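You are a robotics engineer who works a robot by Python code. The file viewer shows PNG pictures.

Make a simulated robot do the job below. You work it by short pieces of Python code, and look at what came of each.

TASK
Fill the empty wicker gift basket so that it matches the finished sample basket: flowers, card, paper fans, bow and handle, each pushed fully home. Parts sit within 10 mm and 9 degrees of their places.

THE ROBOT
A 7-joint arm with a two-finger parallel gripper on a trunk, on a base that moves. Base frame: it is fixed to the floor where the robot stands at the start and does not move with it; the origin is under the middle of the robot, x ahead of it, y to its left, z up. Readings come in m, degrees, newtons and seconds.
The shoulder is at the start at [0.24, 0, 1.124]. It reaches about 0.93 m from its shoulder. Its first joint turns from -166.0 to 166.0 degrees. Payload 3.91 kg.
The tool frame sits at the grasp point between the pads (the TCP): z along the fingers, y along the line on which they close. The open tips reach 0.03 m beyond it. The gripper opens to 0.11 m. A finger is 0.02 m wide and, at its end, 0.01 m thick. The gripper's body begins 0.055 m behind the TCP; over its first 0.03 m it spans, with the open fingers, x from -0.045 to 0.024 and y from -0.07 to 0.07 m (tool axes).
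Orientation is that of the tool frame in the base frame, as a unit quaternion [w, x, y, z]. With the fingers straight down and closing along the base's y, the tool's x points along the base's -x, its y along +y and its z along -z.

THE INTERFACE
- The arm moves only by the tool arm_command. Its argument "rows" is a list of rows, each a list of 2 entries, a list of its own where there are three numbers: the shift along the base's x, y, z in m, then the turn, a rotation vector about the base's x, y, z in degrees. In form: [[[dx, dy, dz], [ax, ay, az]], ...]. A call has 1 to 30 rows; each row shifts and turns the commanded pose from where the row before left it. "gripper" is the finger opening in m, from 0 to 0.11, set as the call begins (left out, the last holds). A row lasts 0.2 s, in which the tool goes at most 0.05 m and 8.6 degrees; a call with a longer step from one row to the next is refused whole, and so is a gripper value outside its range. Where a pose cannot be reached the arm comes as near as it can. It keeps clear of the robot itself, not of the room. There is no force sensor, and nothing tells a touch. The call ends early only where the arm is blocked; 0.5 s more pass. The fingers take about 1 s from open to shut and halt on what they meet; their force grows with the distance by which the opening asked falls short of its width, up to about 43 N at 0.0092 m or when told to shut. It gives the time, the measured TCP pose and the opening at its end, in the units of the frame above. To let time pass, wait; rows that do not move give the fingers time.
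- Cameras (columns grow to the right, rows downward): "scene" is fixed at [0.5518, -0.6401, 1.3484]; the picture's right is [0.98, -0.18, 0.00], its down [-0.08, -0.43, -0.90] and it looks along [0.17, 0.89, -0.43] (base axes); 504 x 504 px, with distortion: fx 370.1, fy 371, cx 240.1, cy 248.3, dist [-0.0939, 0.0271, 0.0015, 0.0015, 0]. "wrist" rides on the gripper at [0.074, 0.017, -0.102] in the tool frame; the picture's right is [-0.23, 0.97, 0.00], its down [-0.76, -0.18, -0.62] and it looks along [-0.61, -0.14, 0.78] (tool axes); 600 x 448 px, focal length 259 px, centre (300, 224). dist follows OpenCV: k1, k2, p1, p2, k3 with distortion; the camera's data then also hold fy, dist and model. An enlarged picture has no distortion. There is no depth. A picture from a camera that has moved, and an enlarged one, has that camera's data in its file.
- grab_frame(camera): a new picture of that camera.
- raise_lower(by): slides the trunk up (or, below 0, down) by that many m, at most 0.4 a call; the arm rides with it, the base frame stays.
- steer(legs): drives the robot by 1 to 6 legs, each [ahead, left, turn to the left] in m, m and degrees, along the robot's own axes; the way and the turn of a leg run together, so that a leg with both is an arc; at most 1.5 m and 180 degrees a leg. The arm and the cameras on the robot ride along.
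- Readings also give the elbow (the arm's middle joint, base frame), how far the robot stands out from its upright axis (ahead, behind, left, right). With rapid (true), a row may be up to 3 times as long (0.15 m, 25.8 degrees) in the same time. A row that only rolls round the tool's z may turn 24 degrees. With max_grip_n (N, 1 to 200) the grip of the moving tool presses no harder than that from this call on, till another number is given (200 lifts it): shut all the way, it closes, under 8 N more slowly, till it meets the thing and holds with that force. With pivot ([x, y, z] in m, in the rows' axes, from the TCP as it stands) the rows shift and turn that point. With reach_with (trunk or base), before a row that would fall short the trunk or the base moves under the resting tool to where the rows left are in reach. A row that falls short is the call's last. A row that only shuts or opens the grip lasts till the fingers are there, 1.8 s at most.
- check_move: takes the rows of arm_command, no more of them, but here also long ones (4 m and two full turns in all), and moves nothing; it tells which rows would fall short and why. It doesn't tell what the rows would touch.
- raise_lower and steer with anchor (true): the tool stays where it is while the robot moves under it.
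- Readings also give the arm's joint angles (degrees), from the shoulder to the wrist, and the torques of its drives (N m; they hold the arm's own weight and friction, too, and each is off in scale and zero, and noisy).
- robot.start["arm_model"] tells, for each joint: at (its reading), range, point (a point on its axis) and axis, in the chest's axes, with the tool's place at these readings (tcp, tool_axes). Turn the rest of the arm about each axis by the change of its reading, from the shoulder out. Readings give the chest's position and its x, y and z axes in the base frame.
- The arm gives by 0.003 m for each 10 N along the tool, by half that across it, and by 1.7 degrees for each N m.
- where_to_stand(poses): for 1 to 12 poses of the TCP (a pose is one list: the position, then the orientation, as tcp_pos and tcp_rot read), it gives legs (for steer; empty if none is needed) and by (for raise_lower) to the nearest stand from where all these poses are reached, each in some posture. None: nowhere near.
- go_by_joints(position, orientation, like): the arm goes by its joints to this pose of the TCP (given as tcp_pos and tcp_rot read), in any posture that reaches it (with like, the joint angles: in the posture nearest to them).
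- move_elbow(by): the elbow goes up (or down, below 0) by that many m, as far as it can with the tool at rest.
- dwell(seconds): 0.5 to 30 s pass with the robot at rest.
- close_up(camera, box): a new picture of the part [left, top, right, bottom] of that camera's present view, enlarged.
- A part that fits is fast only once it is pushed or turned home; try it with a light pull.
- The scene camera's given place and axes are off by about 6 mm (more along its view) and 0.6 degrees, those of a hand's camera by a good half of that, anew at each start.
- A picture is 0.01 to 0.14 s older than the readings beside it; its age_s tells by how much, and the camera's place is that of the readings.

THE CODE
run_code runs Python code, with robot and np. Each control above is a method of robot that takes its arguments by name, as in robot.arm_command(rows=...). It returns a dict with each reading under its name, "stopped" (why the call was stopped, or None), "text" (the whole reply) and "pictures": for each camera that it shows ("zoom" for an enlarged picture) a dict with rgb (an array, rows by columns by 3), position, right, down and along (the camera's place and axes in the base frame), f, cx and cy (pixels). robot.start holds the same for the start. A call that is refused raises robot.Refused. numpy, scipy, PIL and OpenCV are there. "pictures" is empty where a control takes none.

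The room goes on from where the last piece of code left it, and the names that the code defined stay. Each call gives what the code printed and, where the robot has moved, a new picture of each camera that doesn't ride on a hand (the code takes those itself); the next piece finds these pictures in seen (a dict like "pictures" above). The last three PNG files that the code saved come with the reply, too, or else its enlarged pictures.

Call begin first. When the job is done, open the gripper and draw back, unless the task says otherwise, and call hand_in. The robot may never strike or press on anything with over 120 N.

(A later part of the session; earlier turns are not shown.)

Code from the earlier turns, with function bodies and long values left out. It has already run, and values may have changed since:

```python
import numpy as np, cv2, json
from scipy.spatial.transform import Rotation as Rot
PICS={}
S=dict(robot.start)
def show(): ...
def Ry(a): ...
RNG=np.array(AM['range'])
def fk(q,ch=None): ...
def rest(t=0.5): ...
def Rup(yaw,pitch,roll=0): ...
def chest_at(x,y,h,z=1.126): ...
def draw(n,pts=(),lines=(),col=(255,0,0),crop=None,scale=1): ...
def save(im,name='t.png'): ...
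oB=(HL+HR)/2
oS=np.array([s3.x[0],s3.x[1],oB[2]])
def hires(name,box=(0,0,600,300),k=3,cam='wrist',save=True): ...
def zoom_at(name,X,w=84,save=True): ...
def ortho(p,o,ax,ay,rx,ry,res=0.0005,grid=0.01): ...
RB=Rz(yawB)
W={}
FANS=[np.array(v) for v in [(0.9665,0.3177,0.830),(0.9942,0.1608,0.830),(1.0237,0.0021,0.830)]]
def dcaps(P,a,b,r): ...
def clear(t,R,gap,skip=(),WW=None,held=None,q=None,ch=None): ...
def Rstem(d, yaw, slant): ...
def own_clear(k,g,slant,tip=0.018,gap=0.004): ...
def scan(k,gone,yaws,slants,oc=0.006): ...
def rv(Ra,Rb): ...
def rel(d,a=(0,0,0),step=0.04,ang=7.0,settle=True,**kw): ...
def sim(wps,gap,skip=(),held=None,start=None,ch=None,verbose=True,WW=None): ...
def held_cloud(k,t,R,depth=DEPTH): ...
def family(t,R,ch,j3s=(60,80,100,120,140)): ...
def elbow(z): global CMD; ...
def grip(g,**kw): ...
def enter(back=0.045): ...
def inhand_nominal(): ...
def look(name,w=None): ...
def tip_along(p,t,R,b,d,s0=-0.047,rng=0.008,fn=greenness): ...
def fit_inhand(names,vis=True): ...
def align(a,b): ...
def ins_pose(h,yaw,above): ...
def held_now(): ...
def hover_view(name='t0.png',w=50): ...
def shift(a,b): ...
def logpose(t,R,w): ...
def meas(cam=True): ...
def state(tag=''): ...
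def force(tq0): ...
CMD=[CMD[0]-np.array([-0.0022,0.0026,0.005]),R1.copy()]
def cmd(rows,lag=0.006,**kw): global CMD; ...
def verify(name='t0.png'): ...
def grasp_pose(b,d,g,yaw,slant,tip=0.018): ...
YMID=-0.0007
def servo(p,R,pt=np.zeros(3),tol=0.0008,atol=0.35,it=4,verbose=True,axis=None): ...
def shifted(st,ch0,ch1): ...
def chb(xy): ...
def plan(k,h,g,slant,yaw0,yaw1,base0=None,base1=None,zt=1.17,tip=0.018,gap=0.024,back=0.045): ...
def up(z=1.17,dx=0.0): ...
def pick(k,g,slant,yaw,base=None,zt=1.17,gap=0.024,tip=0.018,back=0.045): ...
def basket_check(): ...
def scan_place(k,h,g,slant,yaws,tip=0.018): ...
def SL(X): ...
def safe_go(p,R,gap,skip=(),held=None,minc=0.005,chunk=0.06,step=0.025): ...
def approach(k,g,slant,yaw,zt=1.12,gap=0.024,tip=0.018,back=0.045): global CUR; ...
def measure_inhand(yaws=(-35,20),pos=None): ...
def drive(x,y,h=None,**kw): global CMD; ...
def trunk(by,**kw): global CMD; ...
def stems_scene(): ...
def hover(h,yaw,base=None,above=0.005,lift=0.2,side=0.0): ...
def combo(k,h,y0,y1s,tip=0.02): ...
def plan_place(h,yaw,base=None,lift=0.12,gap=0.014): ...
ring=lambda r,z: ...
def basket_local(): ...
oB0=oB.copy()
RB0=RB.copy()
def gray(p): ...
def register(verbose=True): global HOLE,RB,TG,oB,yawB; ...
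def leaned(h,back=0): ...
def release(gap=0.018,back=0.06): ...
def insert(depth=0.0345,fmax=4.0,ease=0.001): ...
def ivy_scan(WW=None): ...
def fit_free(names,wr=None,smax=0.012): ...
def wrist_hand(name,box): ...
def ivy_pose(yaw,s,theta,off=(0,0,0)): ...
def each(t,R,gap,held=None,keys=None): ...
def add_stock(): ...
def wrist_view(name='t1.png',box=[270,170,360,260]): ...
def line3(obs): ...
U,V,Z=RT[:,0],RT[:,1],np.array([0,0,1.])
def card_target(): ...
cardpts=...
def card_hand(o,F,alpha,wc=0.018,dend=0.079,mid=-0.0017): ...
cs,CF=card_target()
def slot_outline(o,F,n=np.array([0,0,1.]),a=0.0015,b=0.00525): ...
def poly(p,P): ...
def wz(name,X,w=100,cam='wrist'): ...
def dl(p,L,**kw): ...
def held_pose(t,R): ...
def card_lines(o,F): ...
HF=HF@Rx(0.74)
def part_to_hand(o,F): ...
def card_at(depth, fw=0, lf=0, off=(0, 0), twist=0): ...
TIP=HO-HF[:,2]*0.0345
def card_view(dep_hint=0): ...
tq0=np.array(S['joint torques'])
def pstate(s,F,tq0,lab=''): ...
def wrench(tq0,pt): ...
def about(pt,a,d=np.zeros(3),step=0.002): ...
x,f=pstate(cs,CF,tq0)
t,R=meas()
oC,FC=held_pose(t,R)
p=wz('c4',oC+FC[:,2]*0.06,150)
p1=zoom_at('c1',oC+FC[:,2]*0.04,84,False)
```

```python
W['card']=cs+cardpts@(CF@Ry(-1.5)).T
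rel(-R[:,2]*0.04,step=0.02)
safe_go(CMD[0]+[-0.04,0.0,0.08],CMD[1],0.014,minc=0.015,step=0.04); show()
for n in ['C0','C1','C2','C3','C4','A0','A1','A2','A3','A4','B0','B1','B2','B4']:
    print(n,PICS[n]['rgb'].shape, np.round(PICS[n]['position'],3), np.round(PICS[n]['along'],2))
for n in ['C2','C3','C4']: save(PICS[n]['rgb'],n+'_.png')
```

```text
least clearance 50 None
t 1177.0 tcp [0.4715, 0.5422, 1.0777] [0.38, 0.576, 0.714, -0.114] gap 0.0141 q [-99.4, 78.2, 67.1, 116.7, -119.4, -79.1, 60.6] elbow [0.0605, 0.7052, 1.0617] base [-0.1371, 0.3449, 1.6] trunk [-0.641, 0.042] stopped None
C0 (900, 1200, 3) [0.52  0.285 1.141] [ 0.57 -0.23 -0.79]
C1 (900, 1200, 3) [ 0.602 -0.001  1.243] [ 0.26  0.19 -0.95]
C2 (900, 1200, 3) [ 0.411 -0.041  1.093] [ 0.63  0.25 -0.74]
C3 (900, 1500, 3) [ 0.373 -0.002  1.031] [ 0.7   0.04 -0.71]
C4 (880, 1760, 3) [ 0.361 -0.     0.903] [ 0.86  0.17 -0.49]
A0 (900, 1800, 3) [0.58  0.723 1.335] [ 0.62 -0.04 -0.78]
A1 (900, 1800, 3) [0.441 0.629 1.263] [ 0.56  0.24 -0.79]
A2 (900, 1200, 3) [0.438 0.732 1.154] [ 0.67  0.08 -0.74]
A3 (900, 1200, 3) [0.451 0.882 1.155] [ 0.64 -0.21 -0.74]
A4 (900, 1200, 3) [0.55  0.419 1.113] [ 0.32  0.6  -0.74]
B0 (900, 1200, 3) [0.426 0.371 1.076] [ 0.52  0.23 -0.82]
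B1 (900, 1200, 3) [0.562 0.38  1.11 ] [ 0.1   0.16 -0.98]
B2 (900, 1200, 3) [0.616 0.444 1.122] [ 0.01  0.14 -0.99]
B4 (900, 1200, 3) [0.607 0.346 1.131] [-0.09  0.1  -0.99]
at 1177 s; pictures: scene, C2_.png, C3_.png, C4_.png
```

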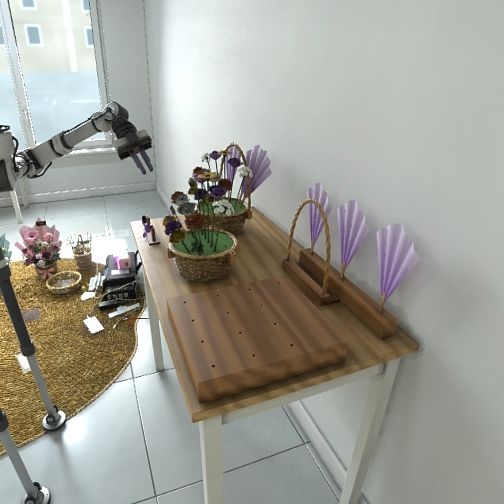

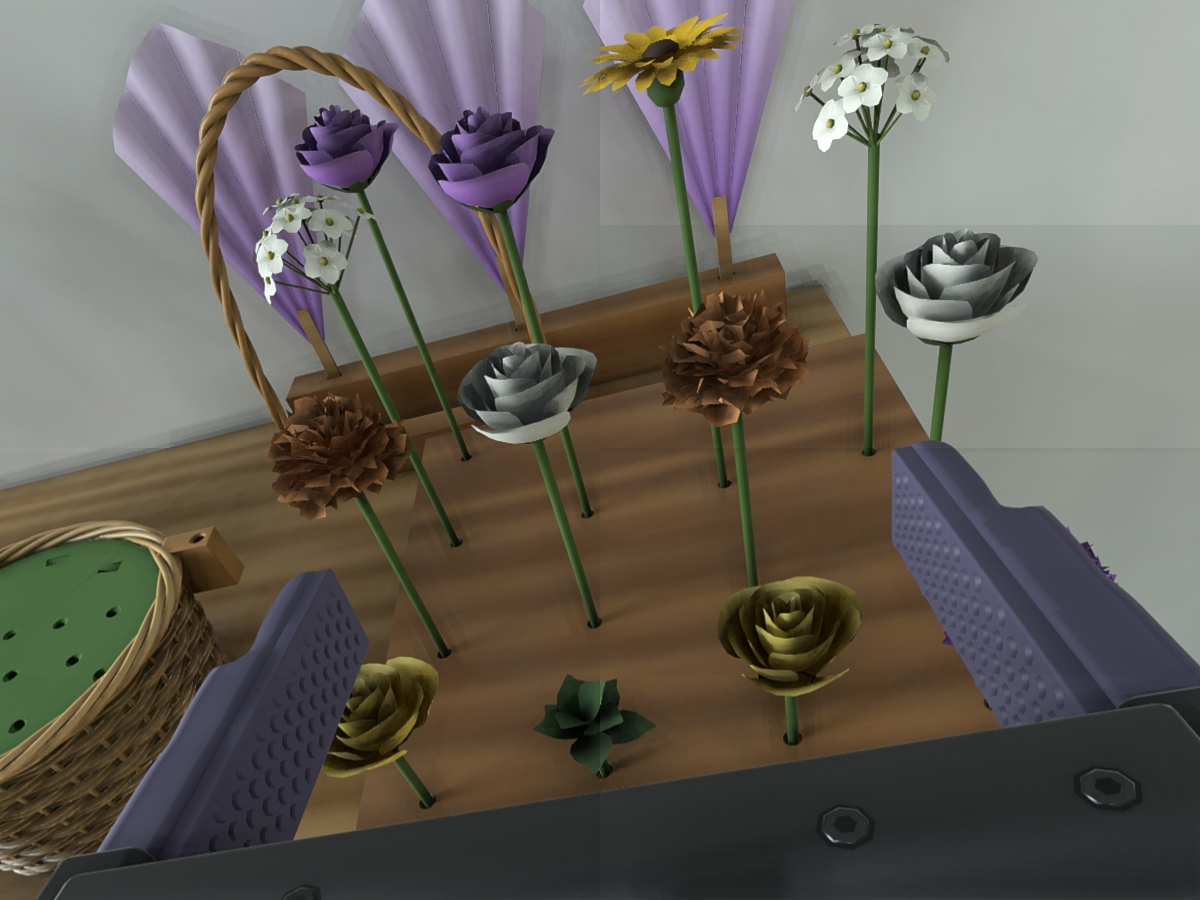

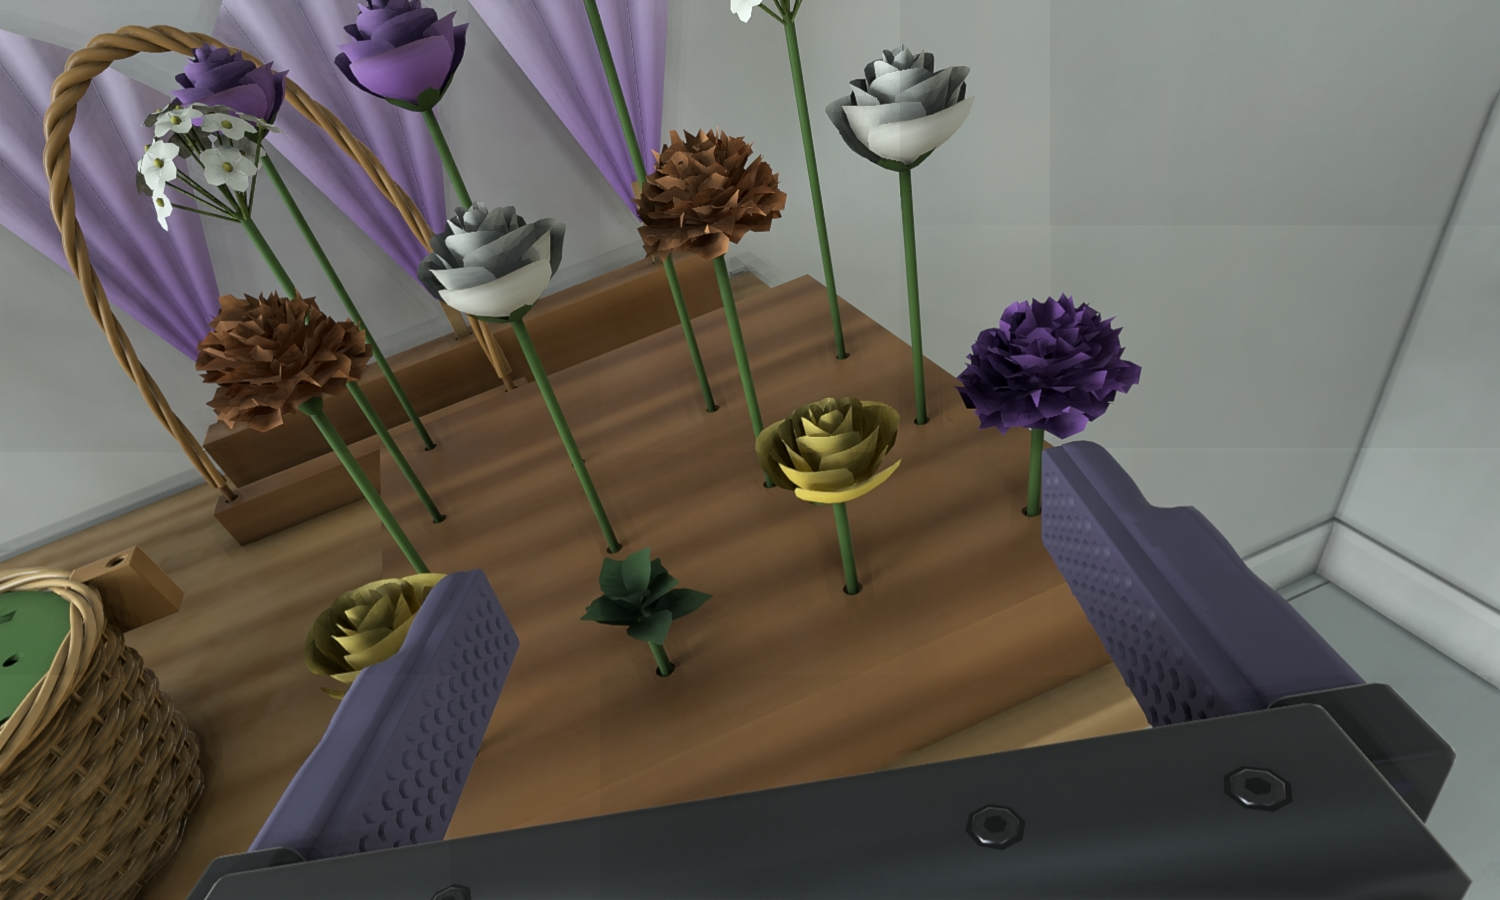

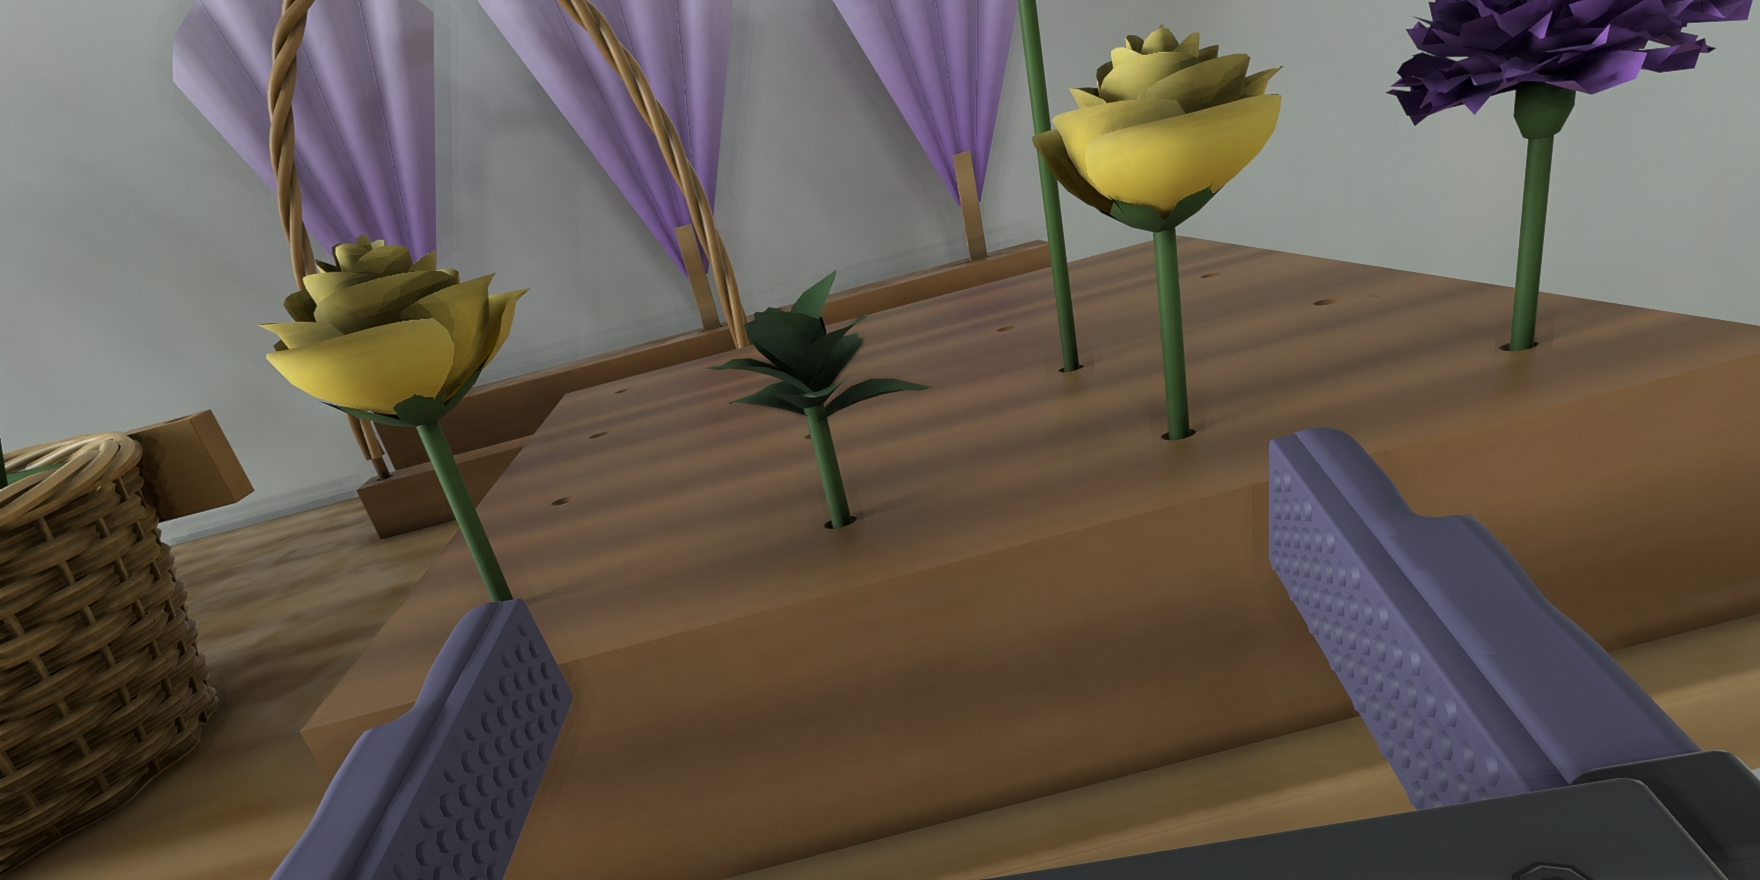

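```python
for n in ['A0','A4','A3']: save(PICS[n]['rgb'],n+'_.png')
print({k:(W[k].min(0).round(3),W[k].max(0).round(3)) for k in ['wall','fstand','hstand','handle','fan0','fan1','fan2','table']})
print((W['wall']@U).min(), [f@U for f in np.array(FANS)], oB@U, oB@V,[f@V for f in np.array(FANS)], oS)
```

```text
{'wall': (array([ 0.926, -0.147,  0.835]), array([1.121, 0.915, 1.515])), 'fstand': (array([ 0.942, -0.039,  0.78 ]), array([1.046, 0.36 , 0.83 ])), 'hstand': (array([0.877, 0.115, 0.78 ]), array([0.948, 0.347, 0.808])), 'handle': (array([0.888, 0.124, 0.802]), array([0.937, 0.338, 1.046])), 'fan0': (array([0.945, 0.242, 0.83 ]), array([0.988, 0.393, 1.06 ])), 'fan1': (array([0.973, 0.086, 0.83 ]), array([1.016, 0.236, 1.06 ])), 'fan2': (array([ 1.002, -0.073,  0.83 ]), array([1.045, 0.077, 1.06 ])), 'table': (array([ 0.378, -0.17 ,  0.755]), array([1.087, 0.896, 0.78 ]))}
1.0756777513465052 [np.float64(1.0079727589872403), np.float64(1.0068942348389582), np.float64(1.0072612048766894)] 0.7485325365436426 0.2482663802004682 [np.float64(0.1380089023927464), np.float64(-0.021313841701314295), np.float64(-0.18273194890429015)] [0.7879 0.6969 0.8695]
at 1177 s; pictures: A0_.png, A4_.png, A3_.png
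```

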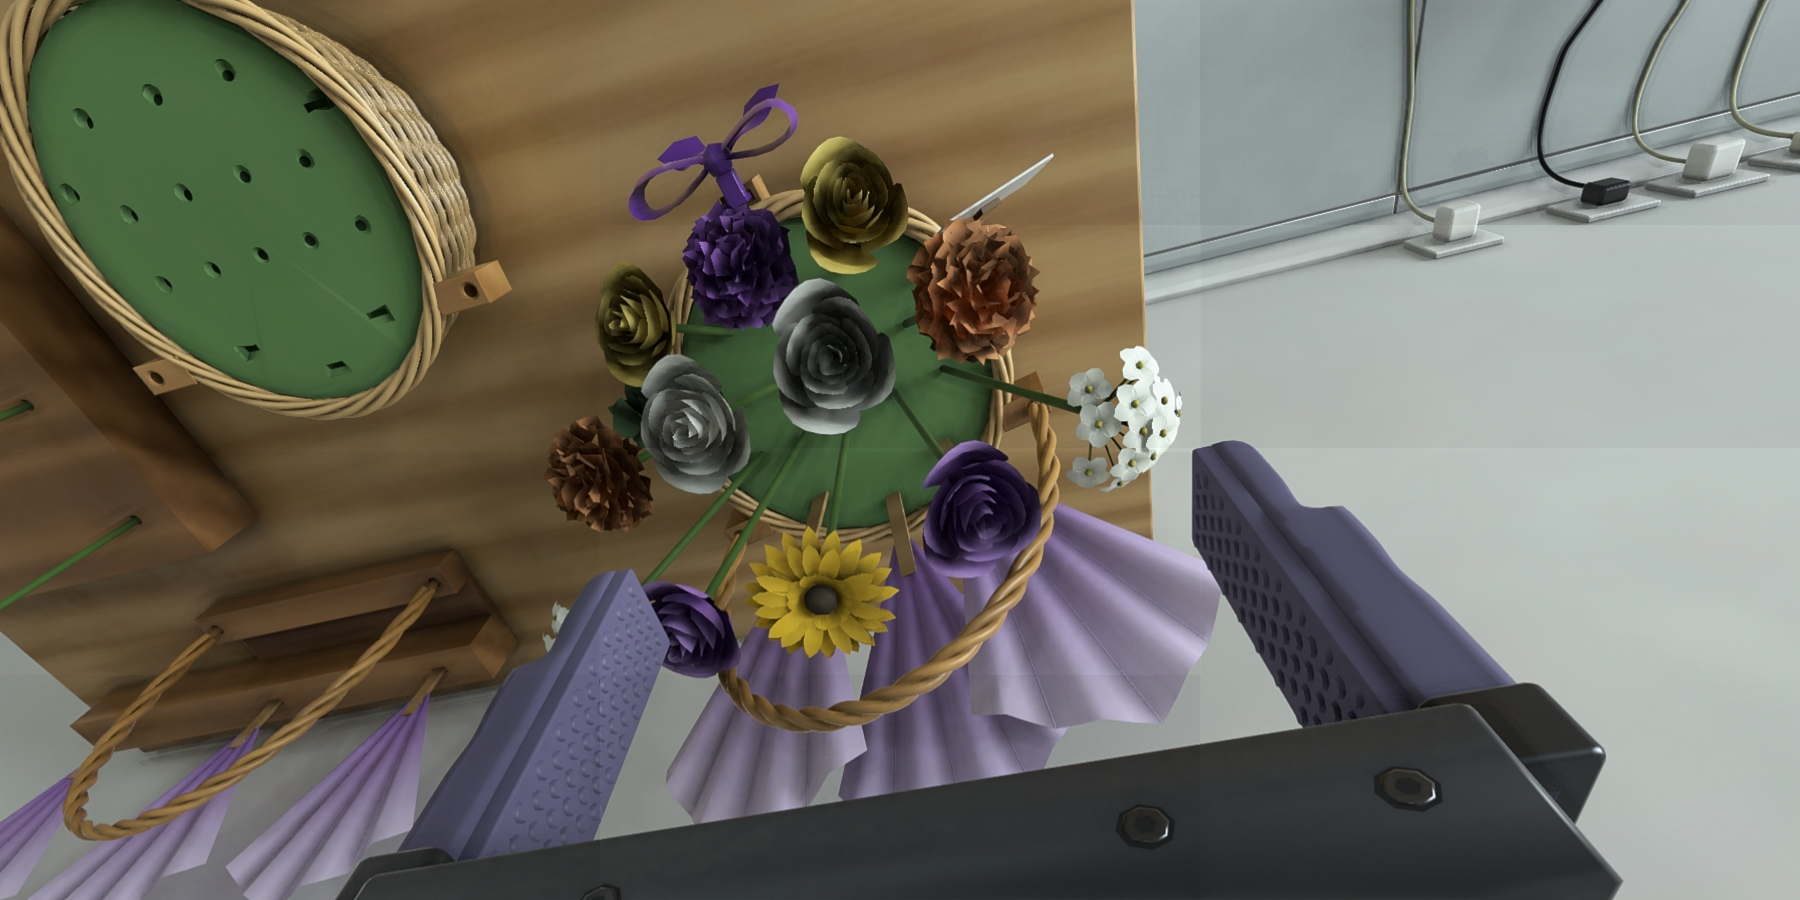

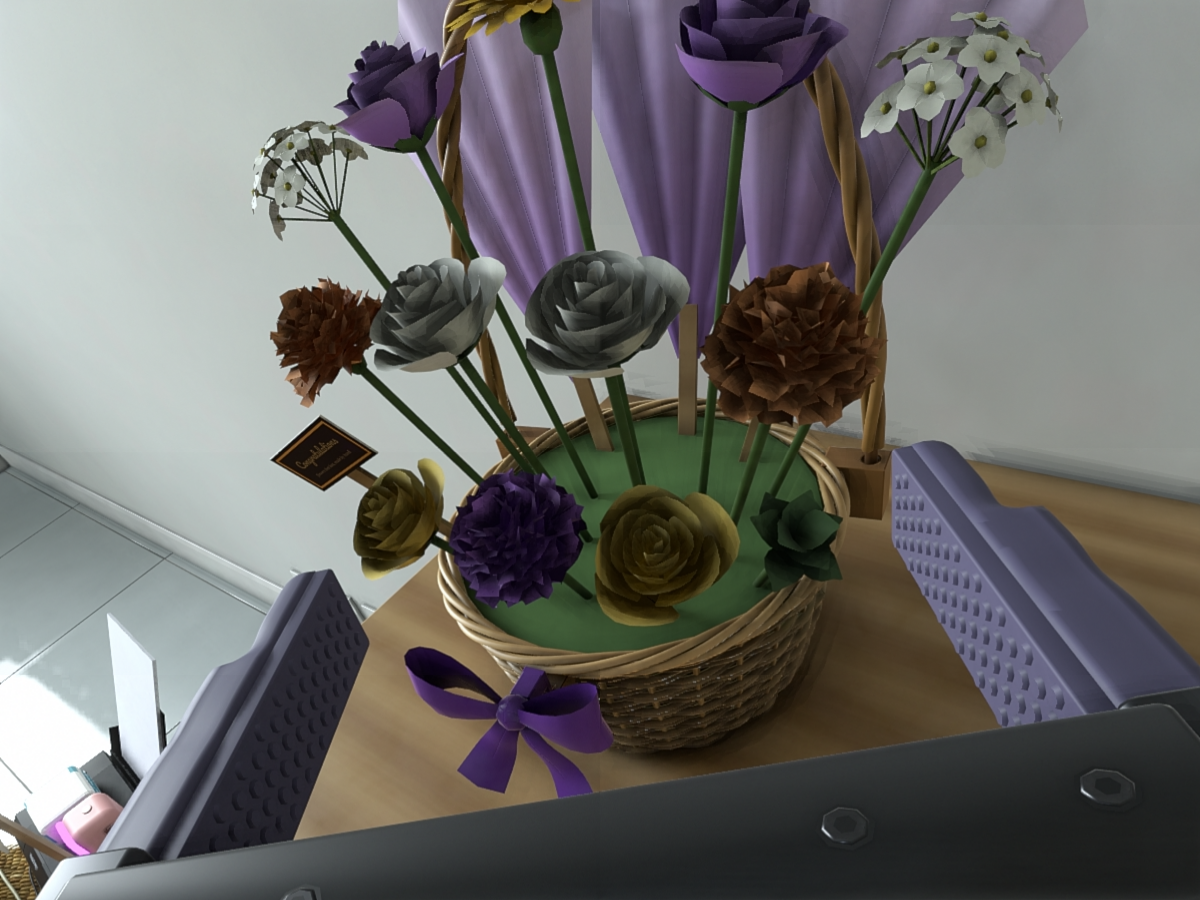

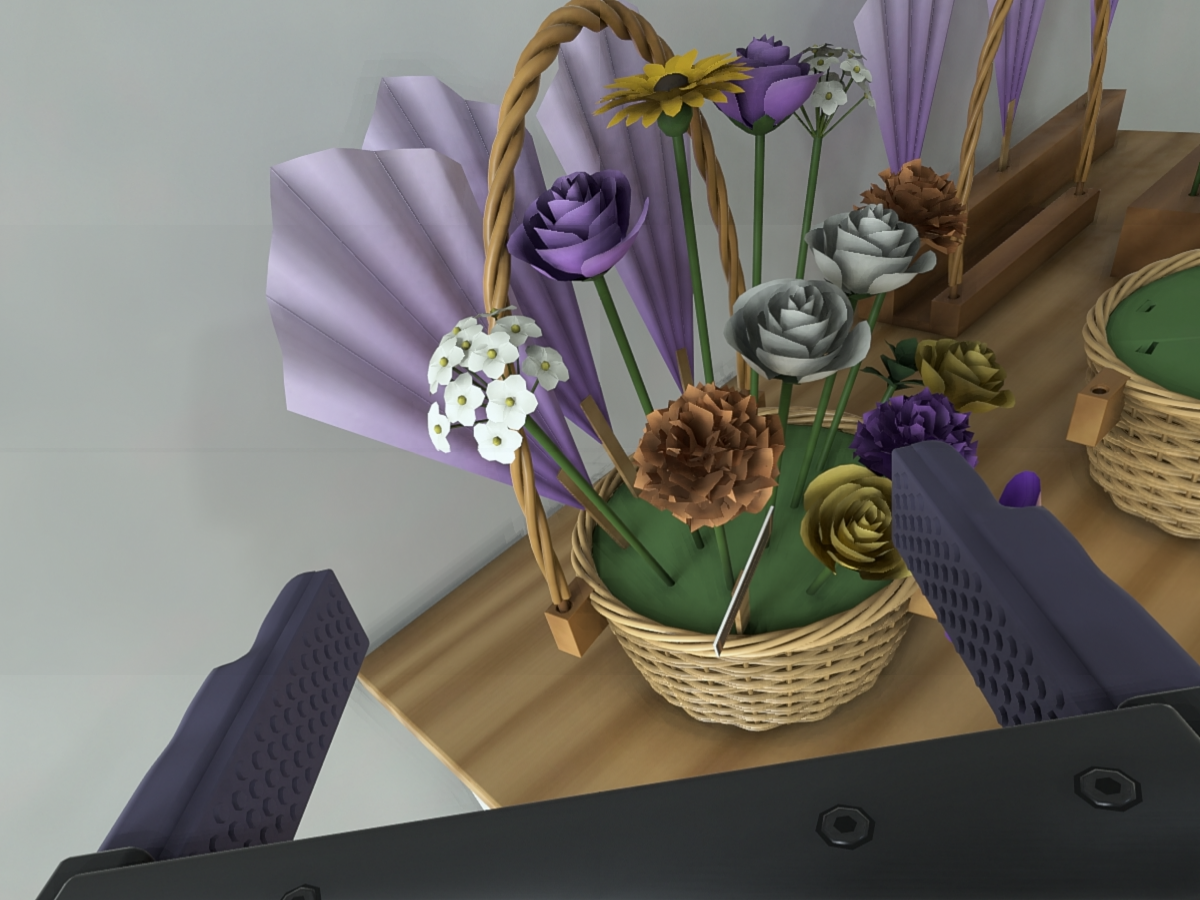

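```python
rows=[]
for n in ['B1','B3','B2','B4']:
    im=ortho(n,oB0,-RB0[:,1],RB0[:,0],(-0.06,0.06),(-0.015,0.03),0.0001,0.005)
    rows.append(np.clip(im.astype(float)*1.3,0,255).astype(np.uint8))
save(np.vstack(rows[:2]),'a.png'); save(np.vstack(rows[2:]),'b.png')
for n in ['B1','B3','B2','B4']: print(n,((np.array(PICS[n]['position'])-oB0)@RB0*1000).round(0))
```

```text
B1 [-126.   23.  240.]
B3 [  0.  21. 239.]
B2 [-61.  77. 253.]
B4 [-87. -18. 261.]
at 1177 s; pictures: a.png, b.png
```

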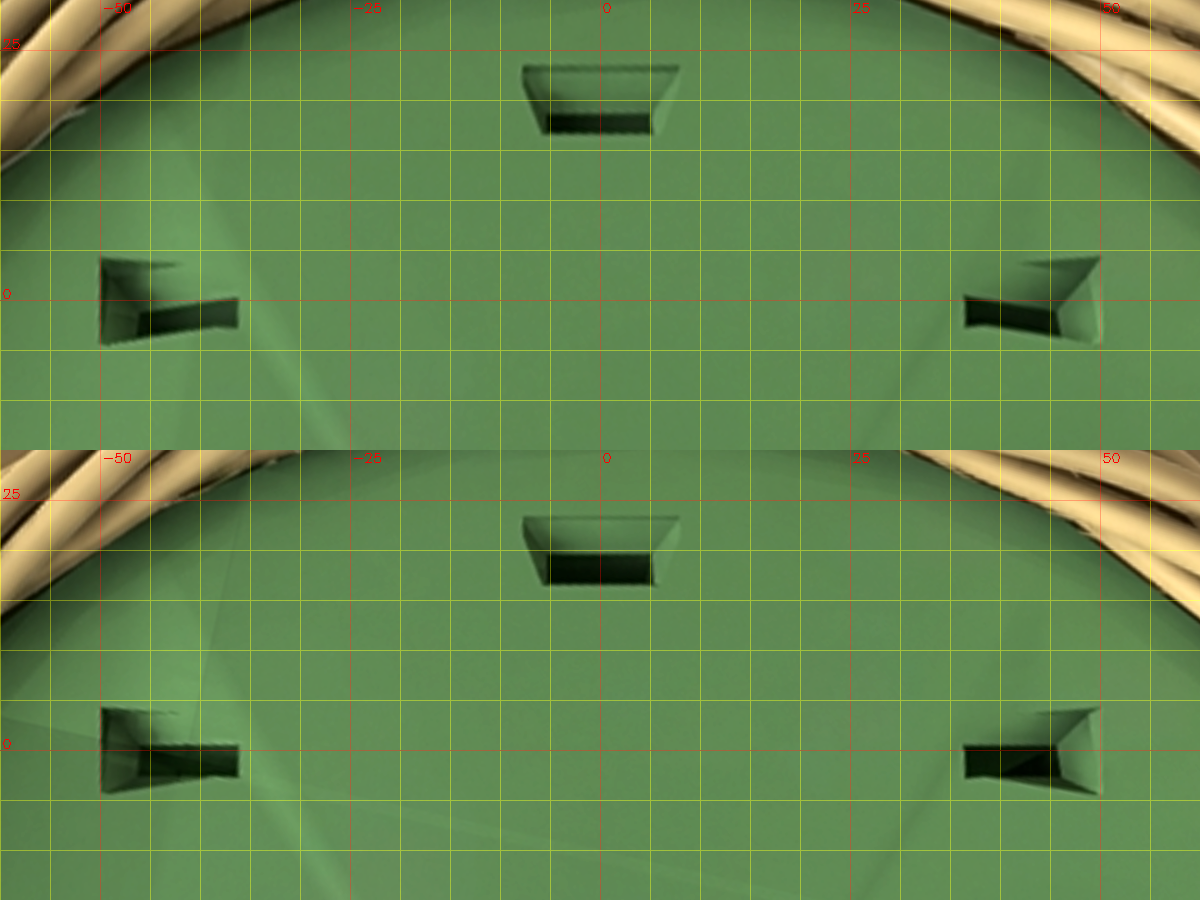

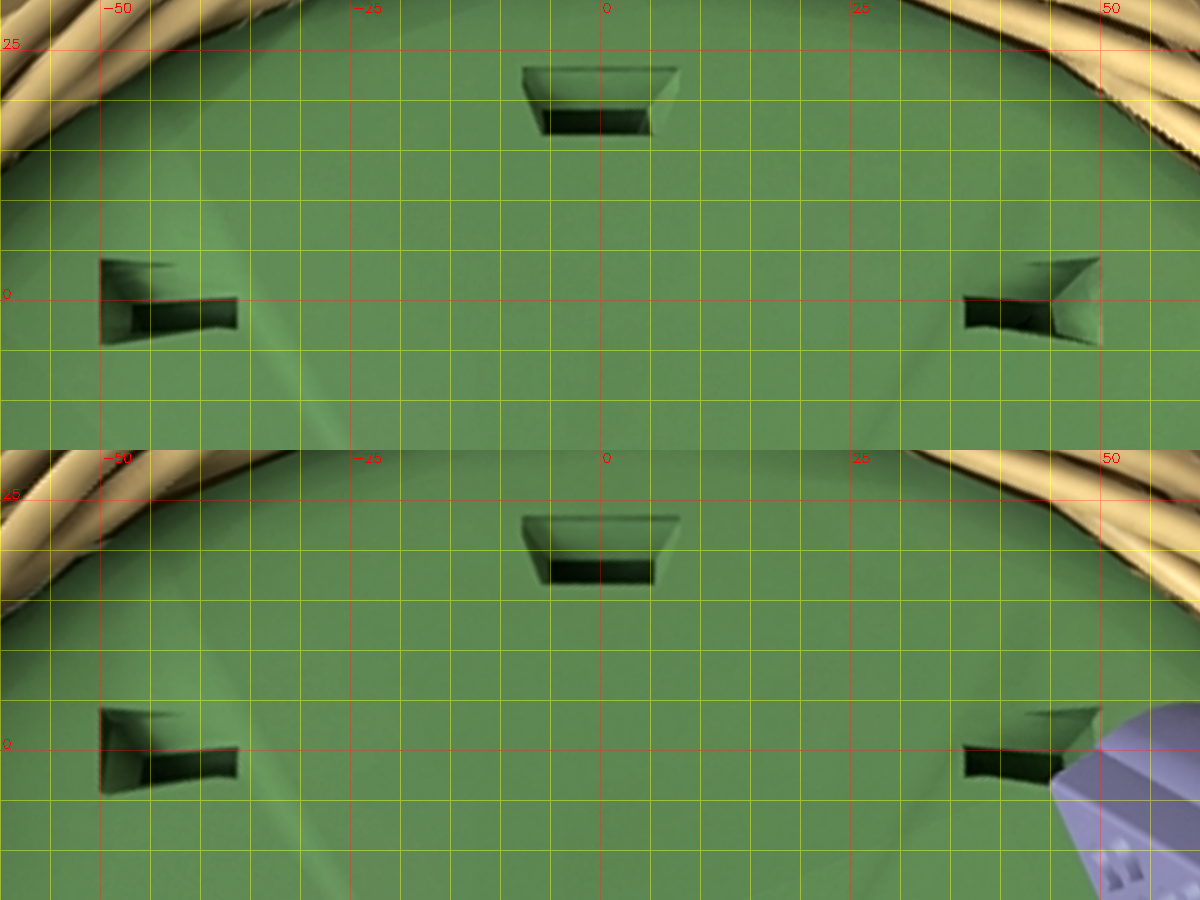

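```python
FOC=np.array([-0.0412,0,-0.1424])
def slot_frame(s):
    s=np.array(s,float); d=s-FOC; d/=np.linalg.norm(d); w=np.array([0,d[2],-d[1]]); w/=np.linalg.norm(w)
    return oB+RB@s,RB@np.array([np.cross(w,d),w,d]).T
FSL={'mid':(0.0184,0,0),'left':(-0.00115,0.0418,0),'right':(-0.00115,-0.0418,0)}
def fan_hand(o,F,alpha=0,side=-1,wc=0.0,dend=0.205,mid=0.003):
    # alpha>0: hand leans to the left; side=+1 camera on the left, -1 on the right
    z=-(F[:,2]*np.cos(np.radians(alpha))+F[:,1]*np.sin(np.radians(alpha))); x=side*(F[:,1]*np.cos(np.radians(alpha))-F[:,2]*np.sin(np.radians(alpha))); R=np.array([x,np.cross(z,x),z]).T
    return o+F@np.array([mid,wc,dend])-z*0.03-R[:,1]*YMID,R
def fam2(t,R,ch,sgn=1,j3s=(50,70,90,110,130)):
    out=[]
    for j3 in j3s:
        for j5,j6,j7 in [(-90,-60,100),(-120,-80,-60)]:
            v=t-0.205*R[:,2]-(ch[0]+ch[1]@[0.1,0,0]); h=np.degrees(np.arctan2(*(ch[1].T@v)[[1,0]]))
            q=np.array([-h-45*sgn,90,j3*sgn,70,j5*sgn,j6,j7*sgn],float)
            for _ in range(60):
                pp,RR,pts,axs=fk(q,ch); e=np.r_[t-pp,0.3*Rot.from_matrix(R@RR.T).as_rotvec()]
                if np.linalg.norm(e)<3e-4: break
                J=np.r_[np.cross(axs,pp-pts).T,0.3*axs.T]; J[:,2]=0
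                dq=np.degrees(J.T@np.linalg.solve(J@J.T+1e-5*np.eye(6),e)); q+=dq*min(1,20/np.abs(dq).max())
            else: continue
            if q[5]>0: q[5]*=-1; q[4]+=180; q[6]+=180
            q=(q+180)%360-180; out.append((np.minimum(q-RNG[:,0],RNG[:,1]-q).min(),q,fk(q,ch)[2][3])); break
    return out
def best(t,R,ch,sgn=1):
    f=fam2(t,R,ch,sgn)
    if not f: return None
    m,q,e=max(f,key=lambda x:x[0]); return round(m),q.round(0).astype(int).tolist()
FT=np.array([U,V,Z]).T
for b in [(0.12,0.1),(0.1,0.25)]:
  ch=chest_at(*b,2,1.16); print(b)
  for side in (-1,1):
    for i in range(3):
        p_,R_=fan_hand(np.array(FANS[i])+[0,0,-0.005],FT,0,side); print('  fan',i,side,best(p_,R_,ch),best(p_+[0,0,0.06],R_,ch))
    for k in FSL:
        s_,F_=slot_frame(FSL[k]); p_,R_=fan_hand(s_,F_,0,side); print('  ',k,side,best(p_,R_,ch),best(p_+F_[:,2]*0.06,R_,ch))
```

```text
(0.12, 0.1)
  fan 0 -1 (20, [-48, 101, 90, 62, -100, -95, -112]) (16, [-47, 106, 90, 57, -104, -99, -110])
  fan 1 -1 (20, [-35, 101, 90, 64, -100, -95, -127]) (17, [-33, 107, 90, 59, -104, -98, -125])
  fan 2 -1 (19, [-14, 100, 90, 49, -97, -96, -134]) (14, [-11, 105, 90, 43, -100, -101, -131])
   mid -1 (6, [-64, 118, 110, 75, -127, -102, -102]) (4, [-59, 120, 110, 64, -128, -110, -98])
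   left -1 (7, [-79, 117, 110, 72, -136, -99, -81]) (6, [-74, 118, 110, 60, -137, -107, -78])
   right -1 (7, [-67, 111, 90, 102, -110, -108, -135]) (6, [-63, 118, 90, 95, -116, -109, -132])
  fan 0 1 (20, [-48, 101, 90, 61, -99, -95, 68]) (16, [-46, 106, 90, 57, -104, -99, 70])
  fan 1 1 (20, [-35, 101, 90, 63, -100, -95, 53]) (16, [-33, 107, 90, 59, -104, -99, 55])
  fan 2 1 (19, [-14, 100, 90, 49, -97, -96, 46]) (14, [-11, 105, 90, 42, -100, -101, 49])
   mid 1 (6, [-64, 118, 110, 75, -127, -102, 78]) (5, [-59, 119, 110, 64, -128, -110, 82])
   left 1 (7, [-79, 117, 110, 71, -136, -99, 99]) (6, [-74, 118, 110, 59, -137, -107, 102])
   right 1 (7, [-66, 111, 90, 102, -109, -108, 45]) (5, [-63, 118, 90, 95, -116, -110, 48])
(0.1, 0.25)
  fan 0 -1 (20, [-37, 101, 90, 66, -100, -95, -128]) (17, [-35, 107, 90, 62, -105, -98, -126])
  fan 1 -1 (19, [-17, 100, 90, 54, -98, -96, -136]) (15, [-15, 105, 90, 48, -102, -100, -133])
  fan 2 -1 None None
   mid -1 (6, [-58, 106, 90, 86, -120, -109, -129]) (1, [-54, 111, 90, 76, -123, -114, -125])
   left -1 (16, [-81, 108, 90, 94, -129, -97, -110]) (10, [-78, 114, 90, 85, -134, -102, -106])
   right -1 (8, [-49, 111, 90, 102, -116, -107, -153]) (5, [-45, 118, 90, 94, -122, -110, -150])
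  fan 0 1 (20, [-37, 101, 90, 66, -100, -95, 52]) (17, [-35, 107, 90, 61, -105, -98, 55])
  fan 1 1 (19, [-17, 100, 90, 53, -98, -96, 44]) (15, [-14, 105, 90, 48, -101, -100, 47])
  fan 2 1 None None
   mid 1 (6, [-58, 106, 90, 86, -120, -109, 51]) (1, [-54, 111, 90, 76, -123, -114, 55])
   left 1 (16, [-81, 108, 90, 93, -129, -97, 70]) (10, [-78, 114, 90, 85, -133, -102, 74])
   right 1 (8, [-49, 111, 90, 101, -116, -107, 27]) (5, [-45, 117, 90, 94, -122, -110, 30])
at 1177 s; pictures: none, as the robot has not moved
```

```python
print({k:W[k][:,2].max().round(3) for k in W})
st=sim([([0.42,0.45,1.17],Rup(35,55)),([0.46,0.32,1.22],Rup(0,35))],0.03)
for f in np.linspace(0,1,6):
    d=np.array([0.24,-0.245,0])*f; ch=chb((-0.1371+d[0],0.3449+d[1])); print(clear(st[0]+d,st[1],0.03,q=st[2],ch=ch))
```

```text
{'basket': np.float64(0.878), 'sample': np.float64(1.139), 'block': np.float64(0.835), 'table': np.float64(0.78), 'handle': np.float64(1.046), 'hstand': np.float64(0.808), 'fstand': np.float64(0.83), 'fan0': np.float64(1.06), 'fan1': np.float64(1.06), 'fan2': np.float64(1.06), 'wall': np.float64(1.515), 'T0': np.float64(1.053), 'T1': np.float64(1.072), 'T2': np.float64(1.08), 'T3': np.float64(1.072), 'M1': np.float64(1.02), 'M0': np.float64(1.009), 'M2': np.float64(1.02), 'T4': np.float64(1.053), 'F0': np.float64(0.955), 'M3': np.float64(1.009), 'F1': np.float64(0.957), 'IV': np.float64(0.928), 'F2': np.float64(0.955), 'stand': np.float64(0.839), 'bow': np.float64(0.874), 'card': np.float64(0.968)}
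  wp 0 ok clear 50 None margin 7 J4 [-89. 112.  50. 140. -99. -97.  90.] elbow z 1.28
  wp 1 ok clear 50 None margin 3 J4 [-76. 112.  45. 144. -85. -82. 102.] elbow z 1.28
(0.05, None)
(0.05, None)
(0.05, None)
(0.05, None)
(0.05, None)
(0.05, None)
at 1177 s; pictures: none, as the robot has not moved
```

```python
safe_go([0.45,0.47,1.17],Rup(35,55),0.014,minc=0.03,step=0.04)
safe_go([0.50,0.34,1.21],Rup(0,35),0.014,minc=0.03,step=0.04); show()
drive(0.10,0.10)
print(clear(*CMD,0.11))
safe_go([0.76,0.08,1.10],Rup(8,5),0.03,minc=0.03,step=0.04); grip(0.11); rest(1.0); meas(); show()
p=hires('E0',(0,0,600,300),3)
```

```text
least clearance 50 None
  least clearance 50 None
t 1185.4 tcp [0.4993, 0.3368, 1.2086] [0.001, 0.886, -0.001, 0.463] gap 0.0141 q [-73.7, 106.8, 52.4, 141.3, -77.1, -82.1, 105.6] elbow [0.2108, 0.67, 1.2502] base [-0.1371, 0.3449, 1.6] trunk [-0.642, 0.04] stopped None
t 1189.0 tcp [0.7422, 0.0889, 1.2086] [0.002, 0.886, -0.002, 0.463] gap 0.0141 q [-73.8, 106.7, 52.4, 141.3, -77.2, -82.1, 105.6] elbow [0.4551, 0.4216, 1.2494] base [0.1071, 0.0961, 1.4] trunk [-0.644, 0.039] stopped None
(0.05, None)
would fall short: row 1, 2 (row 1: joint 4 at its end (1 is at the shoulder); short by 0.031 m and 9.0 degrees; the last pose is in reach with the trunk moved by -0.2 m; with reach_with the robot looks for a place from which the rows are in reach)
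Traceback (most recent call last):
  File "code140", line 5, in <module>
    safe_go([0.76,0.08,1.10],Rup(8,5),0.03,minc=0.03,step=0.04); grip(0.11); rest(1.0); meas(); show()
    ~~~~~~~^^^^^^^^^^^^^^^^^^^^^^^^^^^^^^^^^^^^^^^^^^^^^^^^^^^^
  File "code64", line 6, in safe_go
    if 'every row is in reach' not in t: print(t); raise RuntimeError('unreachable')
                                                   ^^^^^^^^^^^^^^^^^^^^^^^^^^^^^^^^^
RuntimeError: unreachable
at 1189 s; pictures: scene
```

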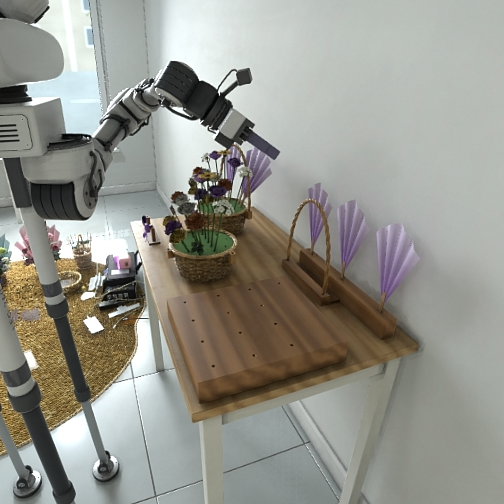

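```python
grip(0.11); rest(0.5); meas(); p=hires('E0',(0,0,600,300),3)
safe_go([0.84,0.0,1.12],Rup(0,20),0.11,minc=0.03,step=0.04); rest(1.0); meas(); show()
p=hires('E1',(0,0,600,300),3)
```

```text
least clearance 50 None
t 1195.8 tcp [0.8397, -0.0027, 1.12] [0.001, 0.821, -0.001, 0.572] gap 0.1098 q [-50.3, 106.7, 84.6, 137.1, -34.8, -82.1, 83.7] elbow [0.5827, 0.353, 1.2334] base [0.1071, 0.0961, 1.4] trunk [-0.644, 0.039] stopped None
at 1196 s; pictures: scene, E0.png, E1.png
```

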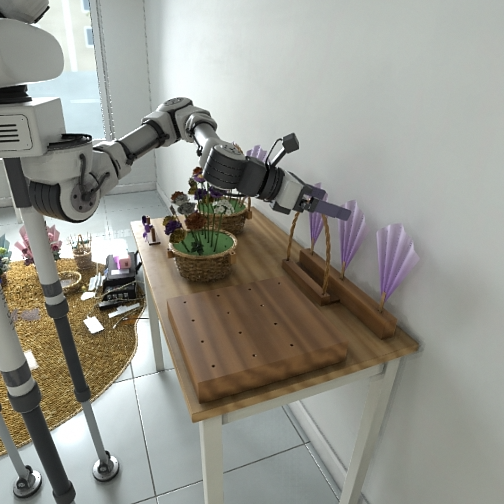

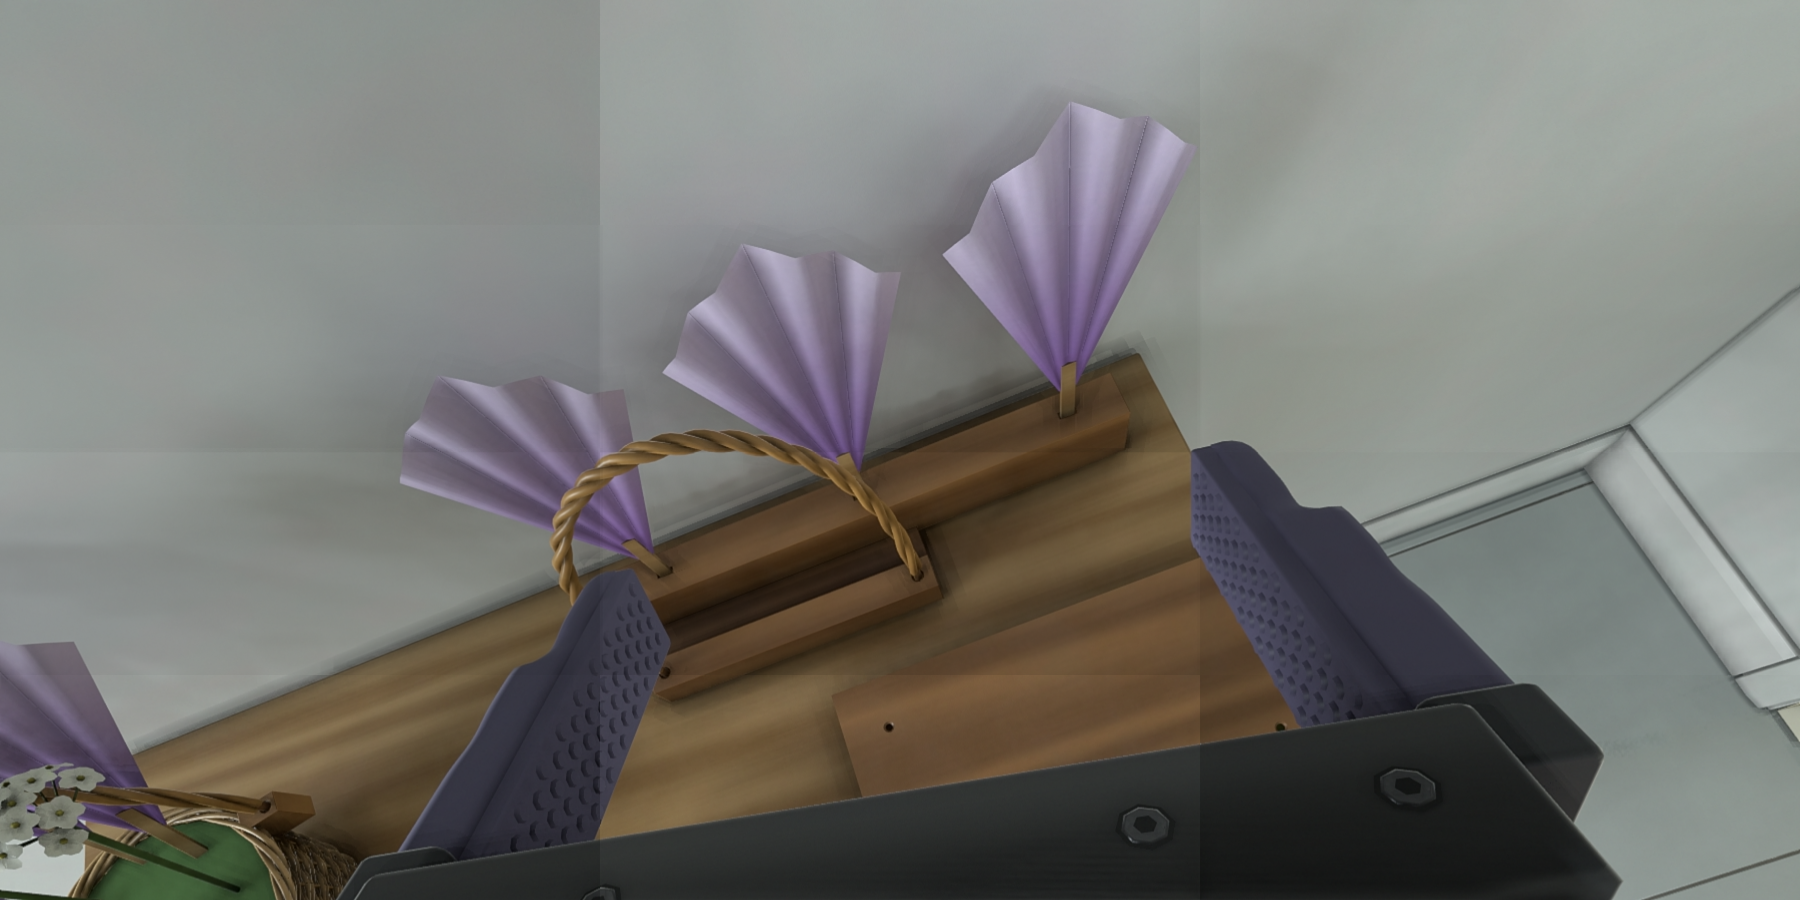

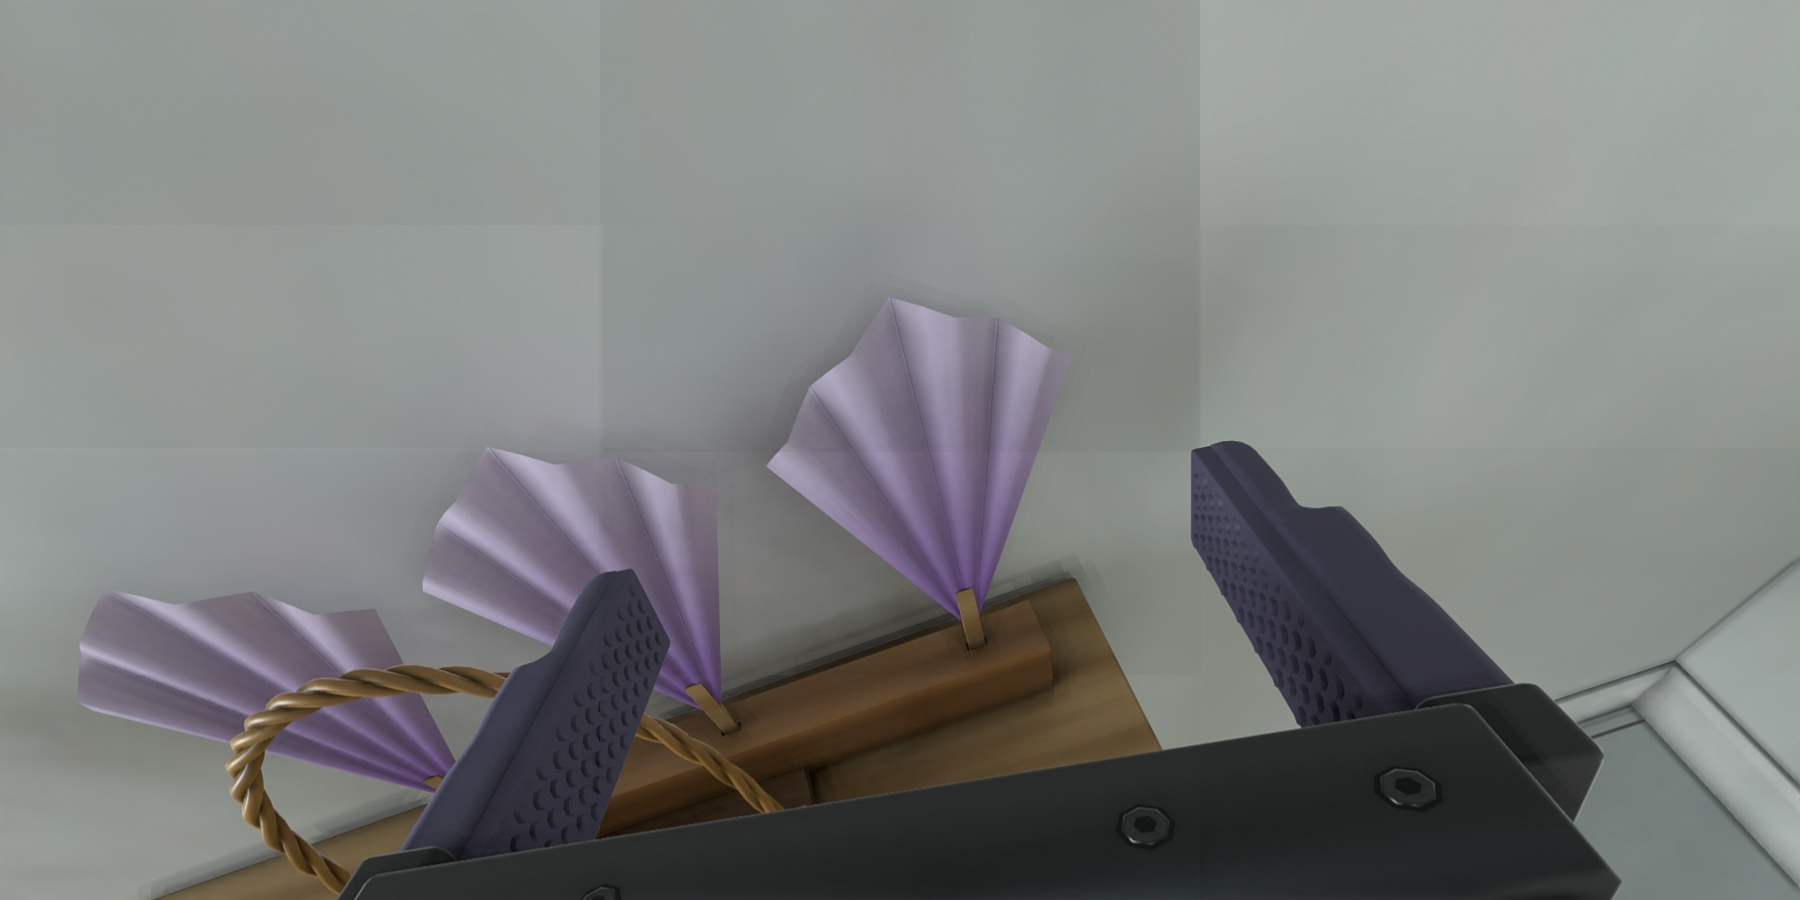

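```python
p=hires('SF',(336,196,462,364),6,'scene',save=False); print(p['rgb'].shape); save(p['rgb'],'a.png')
save(draw('E1',crop=(740,270,1120,680),scale=2.5),'b.png'); save(draw('E0',crop=(900,80,1240,450),scale=2.5),'c.png')
```

```text
(1008, 756, 3)
at 1196 s; pictures: a.png, b.png, c.png
```

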